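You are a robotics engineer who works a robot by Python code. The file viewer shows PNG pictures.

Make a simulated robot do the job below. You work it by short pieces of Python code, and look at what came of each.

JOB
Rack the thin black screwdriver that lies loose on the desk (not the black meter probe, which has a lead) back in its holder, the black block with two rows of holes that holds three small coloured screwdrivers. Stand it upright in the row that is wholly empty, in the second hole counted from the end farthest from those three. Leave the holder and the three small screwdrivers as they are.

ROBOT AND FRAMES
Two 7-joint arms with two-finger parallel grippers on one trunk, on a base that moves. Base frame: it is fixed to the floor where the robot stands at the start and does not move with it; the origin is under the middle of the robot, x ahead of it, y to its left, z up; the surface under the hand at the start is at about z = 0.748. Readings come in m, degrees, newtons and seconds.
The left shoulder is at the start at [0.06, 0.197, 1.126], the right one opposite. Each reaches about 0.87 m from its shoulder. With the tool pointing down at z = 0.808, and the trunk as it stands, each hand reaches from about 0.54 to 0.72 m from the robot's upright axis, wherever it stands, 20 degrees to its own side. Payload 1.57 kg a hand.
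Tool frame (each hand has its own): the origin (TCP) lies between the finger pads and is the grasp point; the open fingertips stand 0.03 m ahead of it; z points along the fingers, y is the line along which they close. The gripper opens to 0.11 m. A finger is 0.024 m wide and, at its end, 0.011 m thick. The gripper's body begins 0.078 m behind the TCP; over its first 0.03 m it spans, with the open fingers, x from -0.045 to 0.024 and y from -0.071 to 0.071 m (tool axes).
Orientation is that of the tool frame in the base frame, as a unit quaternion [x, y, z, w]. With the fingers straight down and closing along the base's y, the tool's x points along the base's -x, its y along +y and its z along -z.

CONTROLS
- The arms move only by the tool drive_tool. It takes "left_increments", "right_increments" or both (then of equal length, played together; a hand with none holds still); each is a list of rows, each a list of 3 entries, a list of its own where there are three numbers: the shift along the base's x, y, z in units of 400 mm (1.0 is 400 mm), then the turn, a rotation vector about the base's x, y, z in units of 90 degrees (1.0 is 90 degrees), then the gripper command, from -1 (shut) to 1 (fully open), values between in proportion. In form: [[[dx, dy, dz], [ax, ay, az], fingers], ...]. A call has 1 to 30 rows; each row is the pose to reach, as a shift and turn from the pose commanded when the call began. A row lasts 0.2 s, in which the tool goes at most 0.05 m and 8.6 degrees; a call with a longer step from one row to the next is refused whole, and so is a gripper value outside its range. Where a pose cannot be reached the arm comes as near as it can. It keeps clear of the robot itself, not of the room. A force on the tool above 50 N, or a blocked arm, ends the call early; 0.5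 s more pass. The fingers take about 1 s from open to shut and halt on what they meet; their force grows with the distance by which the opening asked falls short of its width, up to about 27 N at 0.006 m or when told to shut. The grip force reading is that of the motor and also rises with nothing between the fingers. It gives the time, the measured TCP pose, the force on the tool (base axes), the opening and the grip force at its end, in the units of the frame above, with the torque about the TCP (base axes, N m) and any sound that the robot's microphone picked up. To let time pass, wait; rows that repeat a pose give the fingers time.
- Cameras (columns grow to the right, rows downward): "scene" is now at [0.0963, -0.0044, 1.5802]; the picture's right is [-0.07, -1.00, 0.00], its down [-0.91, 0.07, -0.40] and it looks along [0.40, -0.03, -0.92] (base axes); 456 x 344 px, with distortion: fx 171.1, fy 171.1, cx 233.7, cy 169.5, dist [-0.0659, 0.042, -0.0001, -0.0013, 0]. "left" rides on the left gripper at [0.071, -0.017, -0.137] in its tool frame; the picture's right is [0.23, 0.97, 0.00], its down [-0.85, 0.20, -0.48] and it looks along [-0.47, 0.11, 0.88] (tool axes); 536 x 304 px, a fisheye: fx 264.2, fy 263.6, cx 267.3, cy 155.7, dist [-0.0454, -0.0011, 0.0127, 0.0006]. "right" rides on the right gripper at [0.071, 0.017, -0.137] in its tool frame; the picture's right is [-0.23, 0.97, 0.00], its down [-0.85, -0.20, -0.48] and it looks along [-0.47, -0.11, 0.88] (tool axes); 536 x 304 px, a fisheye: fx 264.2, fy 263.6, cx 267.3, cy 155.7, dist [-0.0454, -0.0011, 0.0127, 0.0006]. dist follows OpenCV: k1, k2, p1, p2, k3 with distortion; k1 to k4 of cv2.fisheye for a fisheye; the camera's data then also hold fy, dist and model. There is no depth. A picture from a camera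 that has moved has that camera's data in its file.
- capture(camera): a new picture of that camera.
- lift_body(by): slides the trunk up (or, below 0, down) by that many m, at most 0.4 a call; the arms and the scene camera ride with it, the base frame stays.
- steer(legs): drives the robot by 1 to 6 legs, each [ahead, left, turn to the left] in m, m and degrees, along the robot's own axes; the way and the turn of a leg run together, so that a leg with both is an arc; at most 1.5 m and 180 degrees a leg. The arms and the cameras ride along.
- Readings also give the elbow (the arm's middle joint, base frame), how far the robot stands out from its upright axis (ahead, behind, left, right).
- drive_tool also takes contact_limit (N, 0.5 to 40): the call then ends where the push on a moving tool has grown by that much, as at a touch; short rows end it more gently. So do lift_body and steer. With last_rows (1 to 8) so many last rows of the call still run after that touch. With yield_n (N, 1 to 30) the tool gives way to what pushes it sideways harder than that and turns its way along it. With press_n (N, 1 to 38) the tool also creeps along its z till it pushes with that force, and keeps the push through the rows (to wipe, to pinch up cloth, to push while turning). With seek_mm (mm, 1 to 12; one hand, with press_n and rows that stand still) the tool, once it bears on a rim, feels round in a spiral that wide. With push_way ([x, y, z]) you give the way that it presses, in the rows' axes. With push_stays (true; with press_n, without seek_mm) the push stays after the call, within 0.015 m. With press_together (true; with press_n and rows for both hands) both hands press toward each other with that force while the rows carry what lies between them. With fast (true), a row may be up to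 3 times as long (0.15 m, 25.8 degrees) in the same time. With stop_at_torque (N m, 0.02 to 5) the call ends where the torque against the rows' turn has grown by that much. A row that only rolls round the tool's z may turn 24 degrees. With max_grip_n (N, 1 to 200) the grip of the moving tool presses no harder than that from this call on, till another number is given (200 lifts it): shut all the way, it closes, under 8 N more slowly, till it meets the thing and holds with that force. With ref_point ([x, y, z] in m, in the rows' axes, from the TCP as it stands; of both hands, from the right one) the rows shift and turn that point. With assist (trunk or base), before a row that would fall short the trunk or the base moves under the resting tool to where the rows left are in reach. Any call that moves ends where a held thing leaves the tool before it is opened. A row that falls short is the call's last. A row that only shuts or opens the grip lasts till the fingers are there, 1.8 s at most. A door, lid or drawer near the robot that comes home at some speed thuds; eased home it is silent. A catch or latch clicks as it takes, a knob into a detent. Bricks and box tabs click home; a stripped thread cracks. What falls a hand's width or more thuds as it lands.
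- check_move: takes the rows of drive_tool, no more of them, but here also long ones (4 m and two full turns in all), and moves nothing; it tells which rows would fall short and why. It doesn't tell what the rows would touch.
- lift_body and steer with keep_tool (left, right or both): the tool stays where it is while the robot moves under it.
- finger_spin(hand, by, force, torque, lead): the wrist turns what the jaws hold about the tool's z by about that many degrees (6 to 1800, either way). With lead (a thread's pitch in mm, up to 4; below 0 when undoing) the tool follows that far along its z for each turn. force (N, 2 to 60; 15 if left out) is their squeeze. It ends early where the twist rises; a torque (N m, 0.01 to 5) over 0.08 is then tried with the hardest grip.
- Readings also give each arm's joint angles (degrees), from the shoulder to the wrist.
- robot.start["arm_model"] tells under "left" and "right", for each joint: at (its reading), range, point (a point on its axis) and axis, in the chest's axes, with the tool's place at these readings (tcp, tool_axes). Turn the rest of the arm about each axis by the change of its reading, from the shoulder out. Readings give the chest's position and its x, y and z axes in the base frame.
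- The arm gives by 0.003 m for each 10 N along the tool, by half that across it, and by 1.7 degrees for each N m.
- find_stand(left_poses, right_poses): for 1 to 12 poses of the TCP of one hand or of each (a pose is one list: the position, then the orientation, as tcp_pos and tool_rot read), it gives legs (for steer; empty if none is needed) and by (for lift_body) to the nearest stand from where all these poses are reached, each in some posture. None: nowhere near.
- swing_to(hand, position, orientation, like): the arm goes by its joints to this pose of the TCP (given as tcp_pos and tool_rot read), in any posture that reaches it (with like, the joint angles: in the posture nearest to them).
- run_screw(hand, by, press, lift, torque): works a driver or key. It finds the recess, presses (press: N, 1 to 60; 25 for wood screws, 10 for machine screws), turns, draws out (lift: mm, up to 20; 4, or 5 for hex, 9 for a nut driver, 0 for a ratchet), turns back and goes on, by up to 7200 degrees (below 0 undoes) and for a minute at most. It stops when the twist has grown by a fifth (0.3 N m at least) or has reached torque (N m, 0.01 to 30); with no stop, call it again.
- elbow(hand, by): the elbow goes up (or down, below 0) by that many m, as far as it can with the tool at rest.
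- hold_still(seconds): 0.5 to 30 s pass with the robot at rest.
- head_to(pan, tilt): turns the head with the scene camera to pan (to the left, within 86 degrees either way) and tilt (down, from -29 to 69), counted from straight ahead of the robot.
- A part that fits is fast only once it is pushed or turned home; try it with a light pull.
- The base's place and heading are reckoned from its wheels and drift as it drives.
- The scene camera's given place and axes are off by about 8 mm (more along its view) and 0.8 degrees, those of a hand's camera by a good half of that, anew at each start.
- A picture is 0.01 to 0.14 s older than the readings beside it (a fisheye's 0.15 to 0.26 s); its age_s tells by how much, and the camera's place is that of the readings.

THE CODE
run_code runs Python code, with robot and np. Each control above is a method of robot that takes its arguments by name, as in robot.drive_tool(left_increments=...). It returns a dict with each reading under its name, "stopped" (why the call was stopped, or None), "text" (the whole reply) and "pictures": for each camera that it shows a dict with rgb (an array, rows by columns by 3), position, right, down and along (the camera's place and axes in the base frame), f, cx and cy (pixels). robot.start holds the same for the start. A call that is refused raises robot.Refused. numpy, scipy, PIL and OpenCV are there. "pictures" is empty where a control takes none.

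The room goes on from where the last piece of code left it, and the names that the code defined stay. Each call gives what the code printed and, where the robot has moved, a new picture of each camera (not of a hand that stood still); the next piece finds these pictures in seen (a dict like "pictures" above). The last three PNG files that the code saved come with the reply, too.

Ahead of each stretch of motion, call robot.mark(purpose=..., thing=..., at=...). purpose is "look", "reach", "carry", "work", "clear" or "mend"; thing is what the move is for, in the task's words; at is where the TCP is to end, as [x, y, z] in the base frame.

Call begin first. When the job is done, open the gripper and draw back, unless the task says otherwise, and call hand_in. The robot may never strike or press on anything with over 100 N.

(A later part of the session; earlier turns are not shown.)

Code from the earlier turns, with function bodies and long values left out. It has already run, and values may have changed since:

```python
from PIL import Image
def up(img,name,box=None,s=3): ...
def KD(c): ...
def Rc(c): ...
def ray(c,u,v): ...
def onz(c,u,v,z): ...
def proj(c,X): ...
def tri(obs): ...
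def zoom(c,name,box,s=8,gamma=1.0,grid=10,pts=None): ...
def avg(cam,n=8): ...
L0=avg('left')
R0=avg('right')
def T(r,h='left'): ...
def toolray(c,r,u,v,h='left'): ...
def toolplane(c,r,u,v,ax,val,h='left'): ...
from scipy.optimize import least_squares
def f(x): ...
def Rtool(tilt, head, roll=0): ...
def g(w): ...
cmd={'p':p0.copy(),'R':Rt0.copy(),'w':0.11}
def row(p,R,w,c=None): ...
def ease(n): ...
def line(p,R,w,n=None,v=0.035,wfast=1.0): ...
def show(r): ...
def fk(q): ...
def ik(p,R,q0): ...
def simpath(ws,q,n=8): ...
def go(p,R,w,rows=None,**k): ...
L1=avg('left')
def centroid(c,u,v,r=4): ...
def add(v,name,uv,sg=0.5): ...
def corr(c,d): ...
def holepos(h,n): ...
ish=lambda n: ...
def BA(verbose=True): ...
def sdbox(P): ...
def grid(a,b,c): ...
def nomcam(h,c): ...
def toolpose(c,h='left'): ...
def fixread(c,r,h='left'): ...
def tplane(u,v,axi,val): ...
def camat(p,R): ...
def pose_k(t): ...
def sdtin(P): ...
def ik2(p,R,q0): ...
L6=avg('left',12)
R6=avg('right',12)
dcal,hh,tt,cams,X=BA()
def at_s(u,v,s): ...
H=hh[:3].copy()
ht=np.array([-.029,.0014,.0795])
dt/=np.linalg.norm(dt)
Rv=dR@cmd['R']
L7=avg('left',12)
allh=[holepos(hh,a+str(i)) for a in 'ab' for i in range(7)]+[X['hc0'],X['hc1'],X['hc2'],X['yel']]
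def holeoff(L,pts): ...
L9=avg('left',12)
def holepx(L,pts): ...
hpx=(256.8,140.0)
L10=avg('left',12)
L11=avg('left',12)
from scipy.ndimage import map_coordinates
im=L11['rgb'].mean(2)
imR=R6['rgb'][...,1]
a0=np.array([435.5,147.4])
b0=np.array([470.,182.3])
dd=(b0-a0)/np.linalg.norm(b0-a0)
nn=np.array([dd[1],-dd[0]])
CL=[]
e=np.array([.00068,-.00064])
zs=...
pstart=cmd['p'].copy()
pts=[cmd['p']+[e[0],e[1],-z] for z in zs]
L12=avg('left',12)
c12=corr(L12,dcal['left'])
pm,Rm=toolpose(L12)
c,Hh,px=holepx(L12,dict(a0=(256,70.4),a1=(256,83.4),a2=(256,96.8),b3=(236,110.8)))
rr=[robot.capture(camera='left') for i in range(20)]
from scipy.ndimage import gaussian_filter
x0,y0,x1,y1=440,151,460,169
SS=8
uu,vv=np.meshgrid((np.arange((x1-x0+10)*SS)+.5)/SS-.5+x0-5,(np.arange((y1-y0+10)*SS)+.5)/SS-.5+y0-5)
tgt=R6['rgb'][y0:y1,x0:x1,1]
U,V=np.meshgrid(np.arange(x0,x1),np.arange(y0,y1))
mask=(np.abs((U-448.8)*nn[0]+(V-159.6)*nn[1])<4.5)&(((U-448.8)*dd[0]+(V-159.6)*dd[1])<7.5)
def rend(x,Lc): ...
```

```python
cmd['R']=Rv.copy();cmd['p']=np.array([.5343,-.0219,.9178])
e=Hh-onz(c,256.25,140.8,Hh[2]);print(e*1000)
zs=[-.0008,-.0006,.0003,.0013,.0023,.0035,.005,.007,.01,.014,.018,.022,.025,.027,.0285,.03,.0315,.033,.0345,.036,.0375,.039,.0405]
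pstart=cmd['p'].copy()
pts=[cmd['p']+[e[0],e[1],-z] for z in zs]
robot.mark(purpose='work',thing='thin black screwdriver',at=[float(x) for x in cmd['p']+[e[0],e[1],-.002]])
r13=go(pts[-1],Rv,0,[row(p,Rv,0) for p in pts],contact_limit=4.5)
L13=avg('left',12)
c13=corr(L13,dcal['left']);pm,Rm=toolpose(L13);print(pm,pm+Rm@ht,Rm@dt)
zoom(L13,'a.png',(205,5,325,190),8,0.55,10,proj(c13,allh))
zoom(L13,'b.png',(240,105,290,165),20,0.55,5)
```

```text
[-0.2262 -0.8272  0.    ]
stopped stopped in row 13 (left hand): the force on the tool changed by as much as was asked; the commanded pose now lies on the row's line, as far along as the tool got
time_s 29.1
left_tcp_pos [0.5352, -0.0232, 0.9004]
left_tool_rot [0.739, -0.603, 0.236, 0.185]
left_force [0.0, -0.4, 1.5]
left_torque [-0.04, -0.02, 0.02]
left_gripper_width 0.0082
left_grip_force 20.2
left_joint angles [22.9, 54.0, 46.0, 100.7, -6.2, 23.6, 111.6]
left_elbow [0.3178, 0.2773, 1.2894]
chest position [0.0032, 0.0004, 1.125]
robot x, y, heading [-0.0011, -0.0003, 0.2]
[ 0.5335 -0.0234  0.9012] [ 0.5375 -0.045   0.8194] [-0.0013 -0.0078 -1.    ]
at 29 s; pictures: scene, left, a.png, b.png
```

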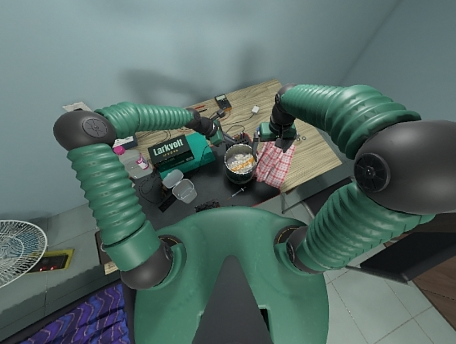

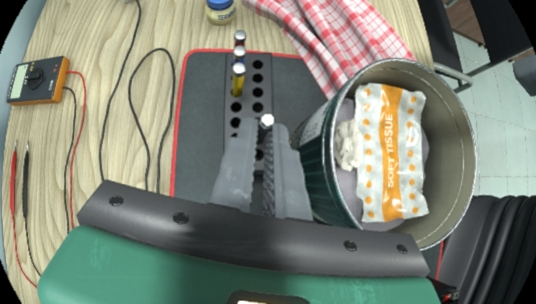

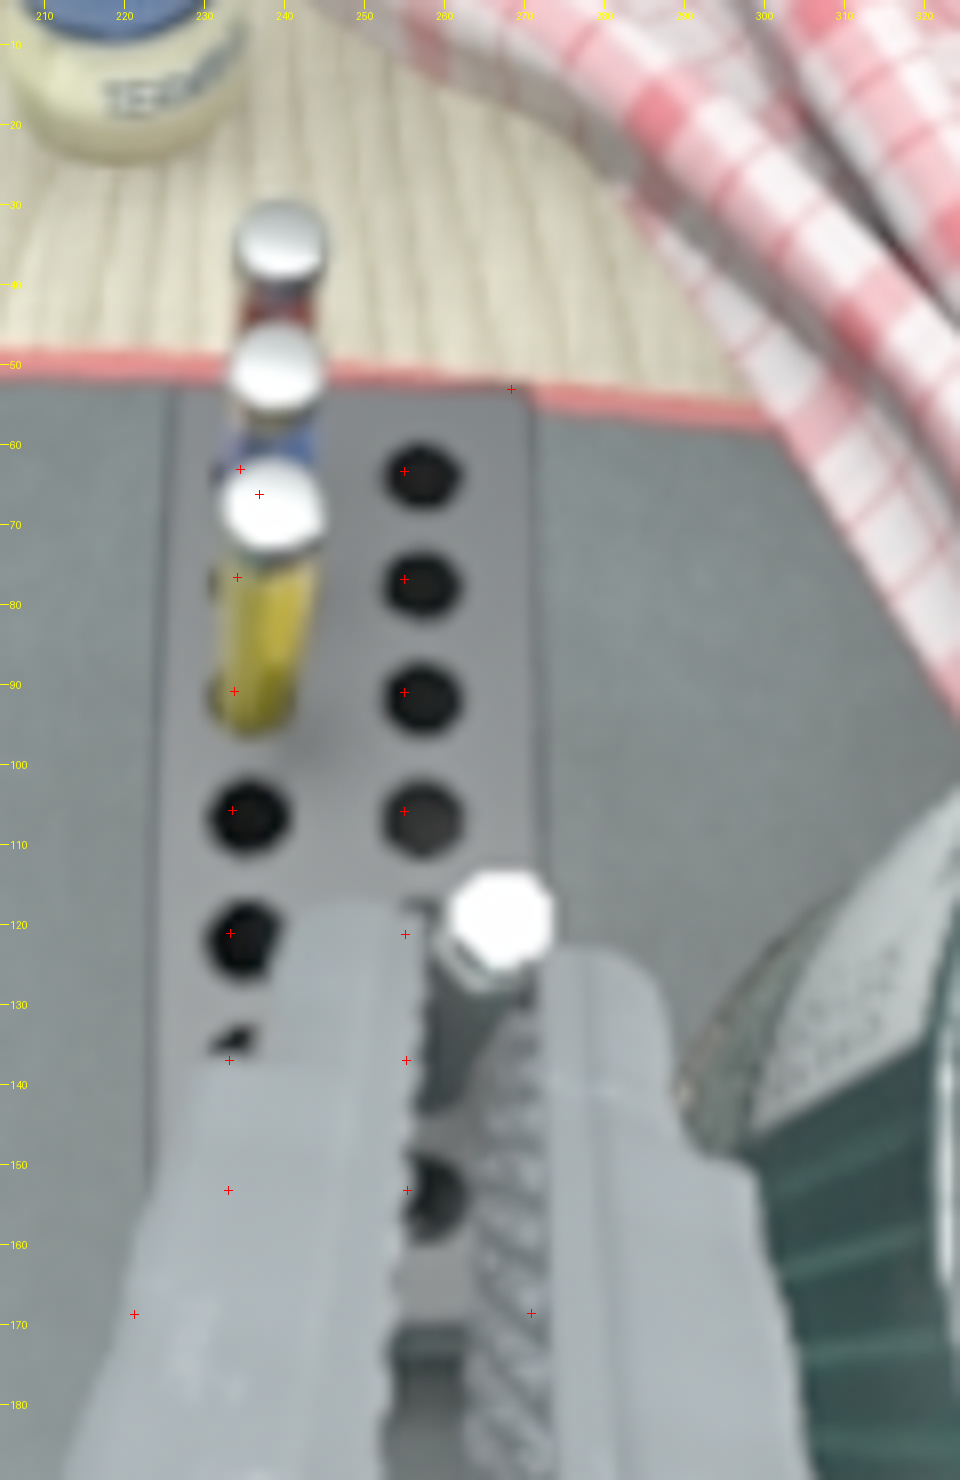

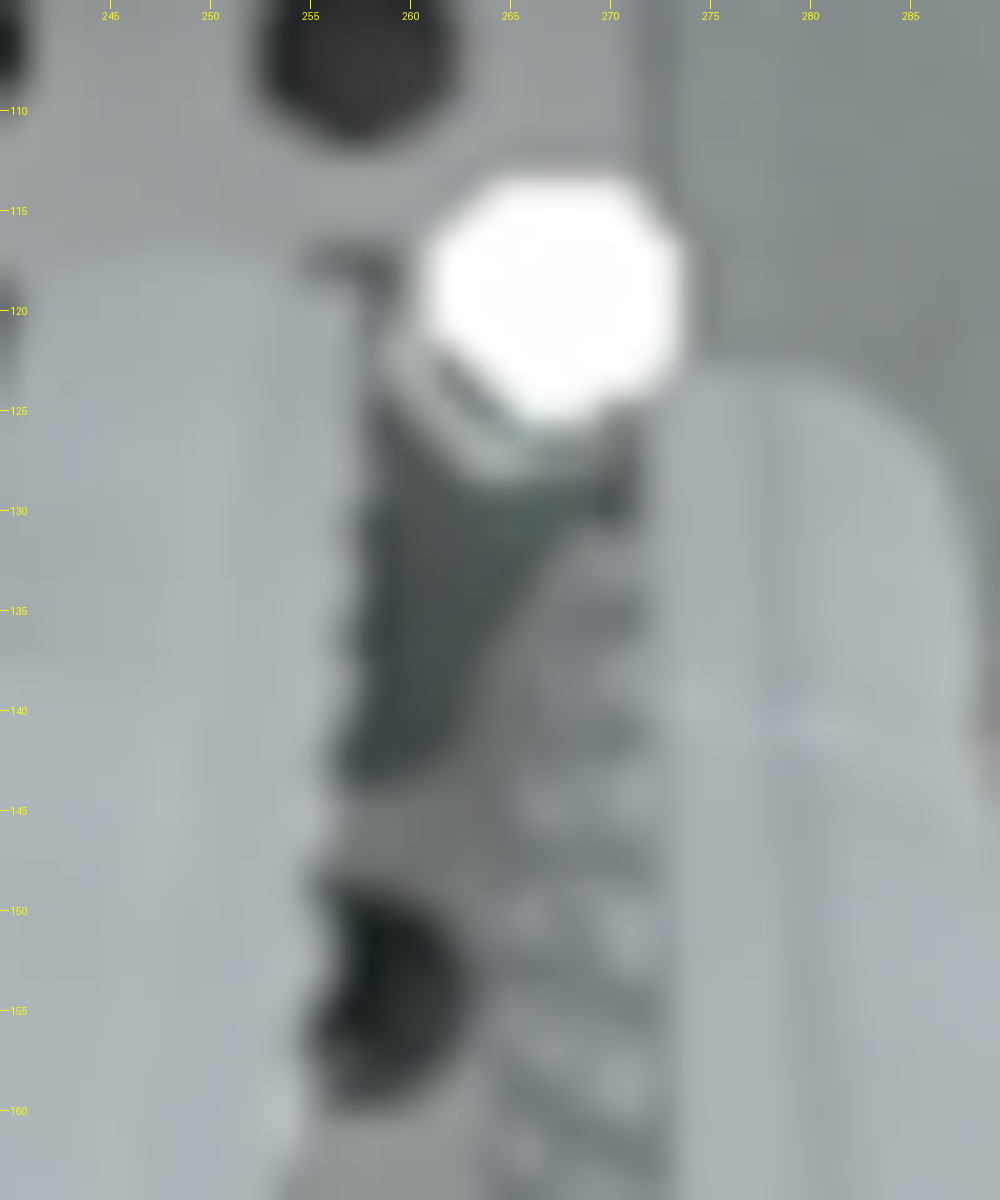

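```python
cmd['R']=Rv.copy();cmd['p']=np.array([.5343,-.0233,.9008])
pe=cmd['p']-0.11*Rv[:,2]+[0,0.02,0]
robot.mark(purpose='clear',thing='thin black screwdriver',at=[float(x) for x in pe])
rows=[row(cmd['p'],Rv,.02)]*3+[row(cmd['p']+s*(pe-cmd['p']),Rv,.02+max(0,s-.4)/.6*.04) for s in (.03,.1,.22,.38,.55,.72,.86,.95,1)]
r14=go(pe,Rv,.06,rows);print(r14['text'][-300:])
L14=avg('left',10);S14=avg('scene',8);R14=avg('right',6)
c14=corr(L14,dcal['left'])
zoom(L14,'a.png',(205,0,335,130),10,0.55,10,proj(c14,[H,H+[0,0,.069]]))
zoom(S14,'b.png',(80,60,340,240),5,0.8,0)
d=np.abs(R14['rgb']-R0['rgb']).mean(2);Image.fromarray((d*4).clip(0,255).astype(np.uint8)).resize((1072,608)).save('c.png')
```

```text
stopped None
time_s 32.1
left_tcp_pos [0.5204, 0.059, 0.9919]
left_tool_rot [0.743, -0.599, 0.236, 0.182]
left_force [0.5, -0.3, 0.0]
left_torque [0.04, -0.04, -0.02]
left_gripper_width 0.0597
left_grip_force 0.1
left_joint angles [41.1, 41.7, 55.5, 105.7, -0.1, 36.4, 105.0]
left_elbow [0.2456, 0.321, 1.3466]
chest position [0.0031, 0.0008, 1.125]
robot x, y, heading [-0.0011, -0.0003, 0.2]
s z of: [330.0, -100.0]
trunk travel left (down, up): [-0.622, 0.368]
robot x, y, heading: [-0.0011, -0.0003, 0.2]
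stands out: [0.569, 0.312, 0.395, 0.297]
chest position: [0.0031, 0.0008, 1.125]
chest axes: [[1.0, 0.0, -0.002], [0.0, 1.0, -0.0004], [0.002, 0.0004, 1.0]]
head pan, tilt: [-4.2, 66.2]
at 32 s; pictures: scene, left, a.png, b.png, c.png
```

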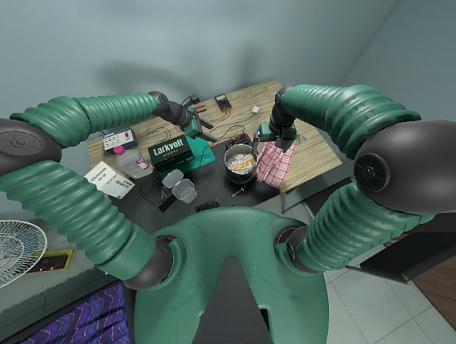

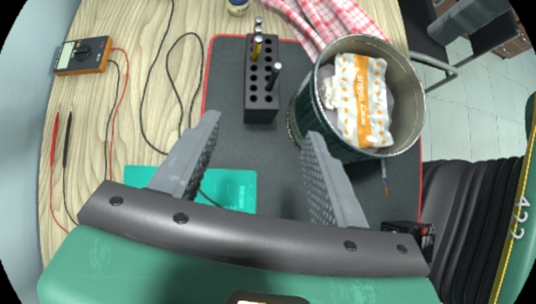

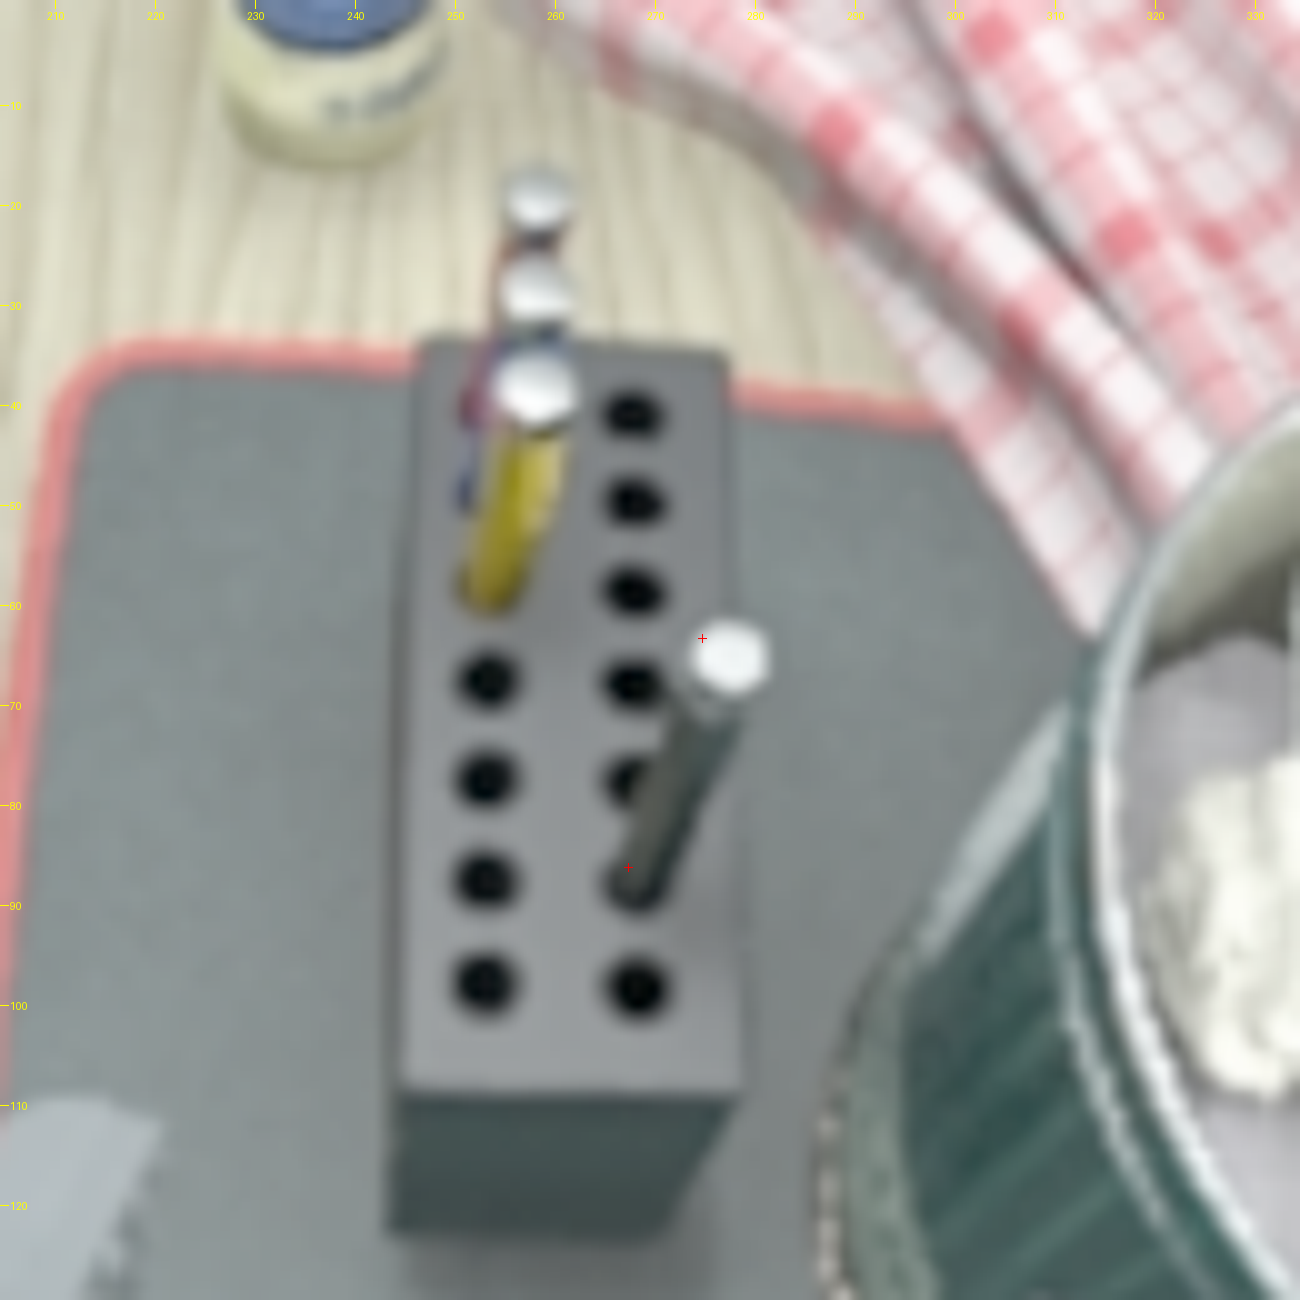

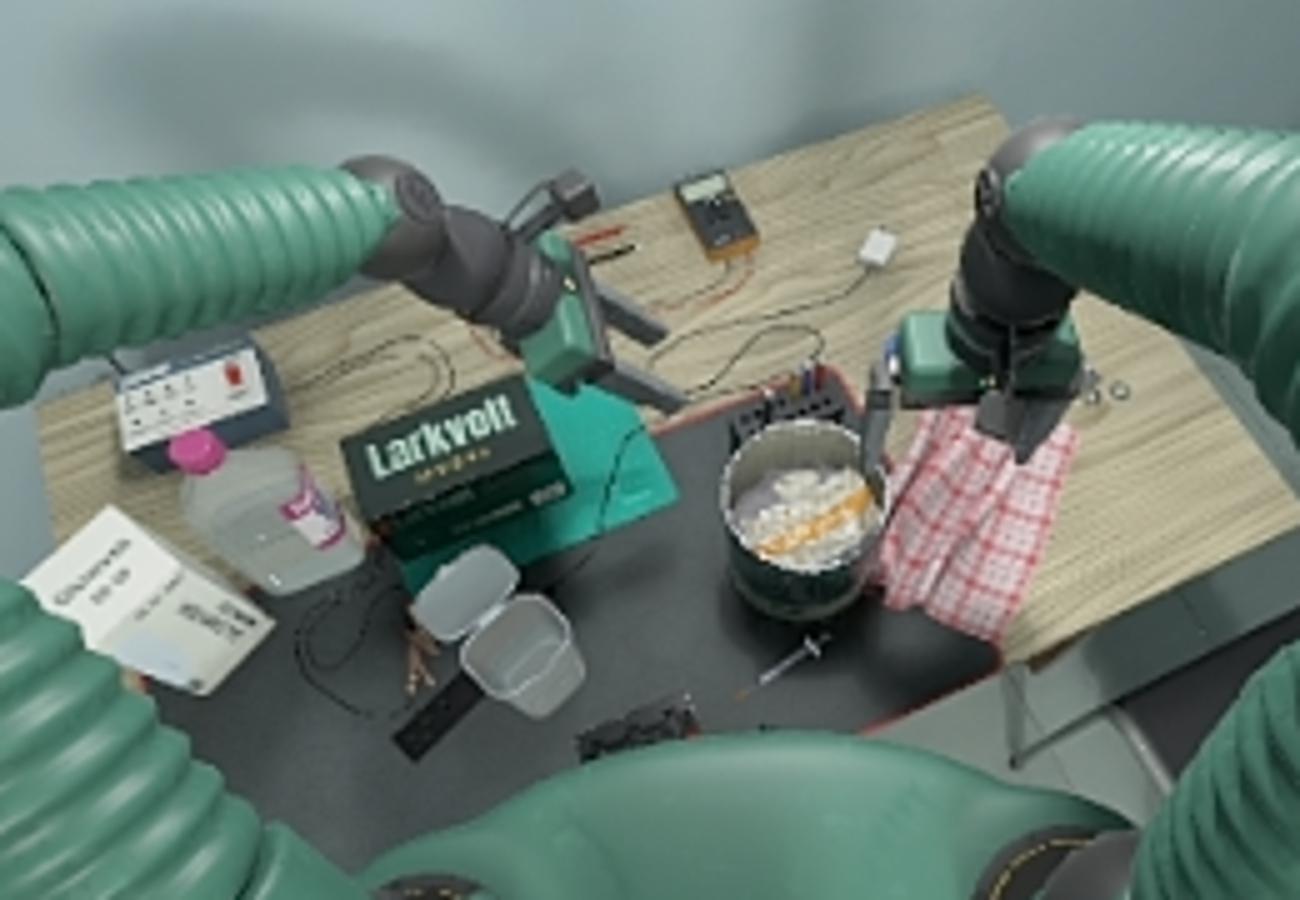

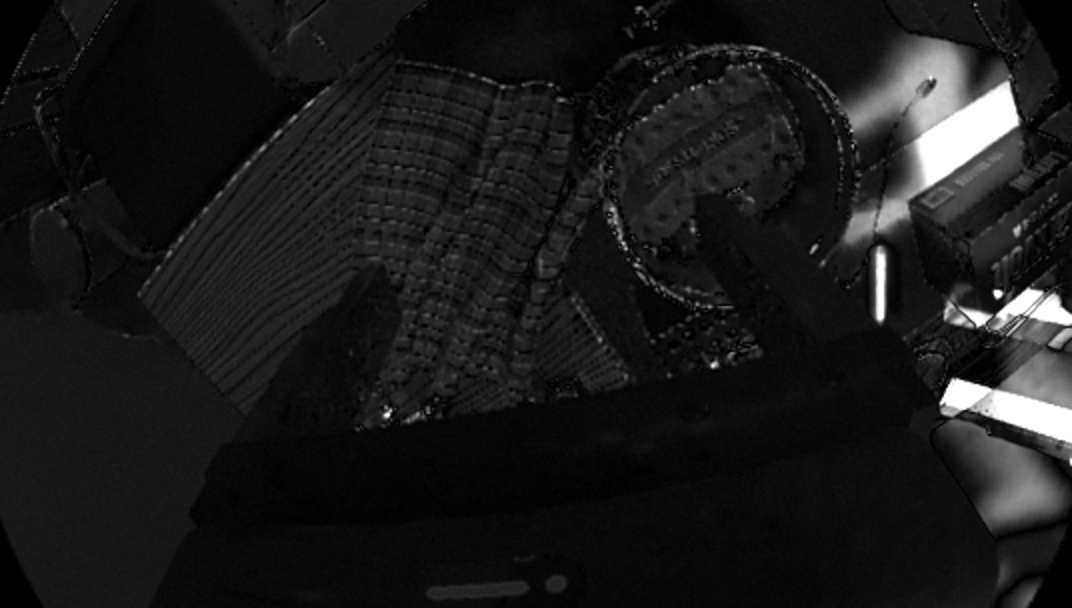

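Request:
hand_in()

```text
Handed in.
```

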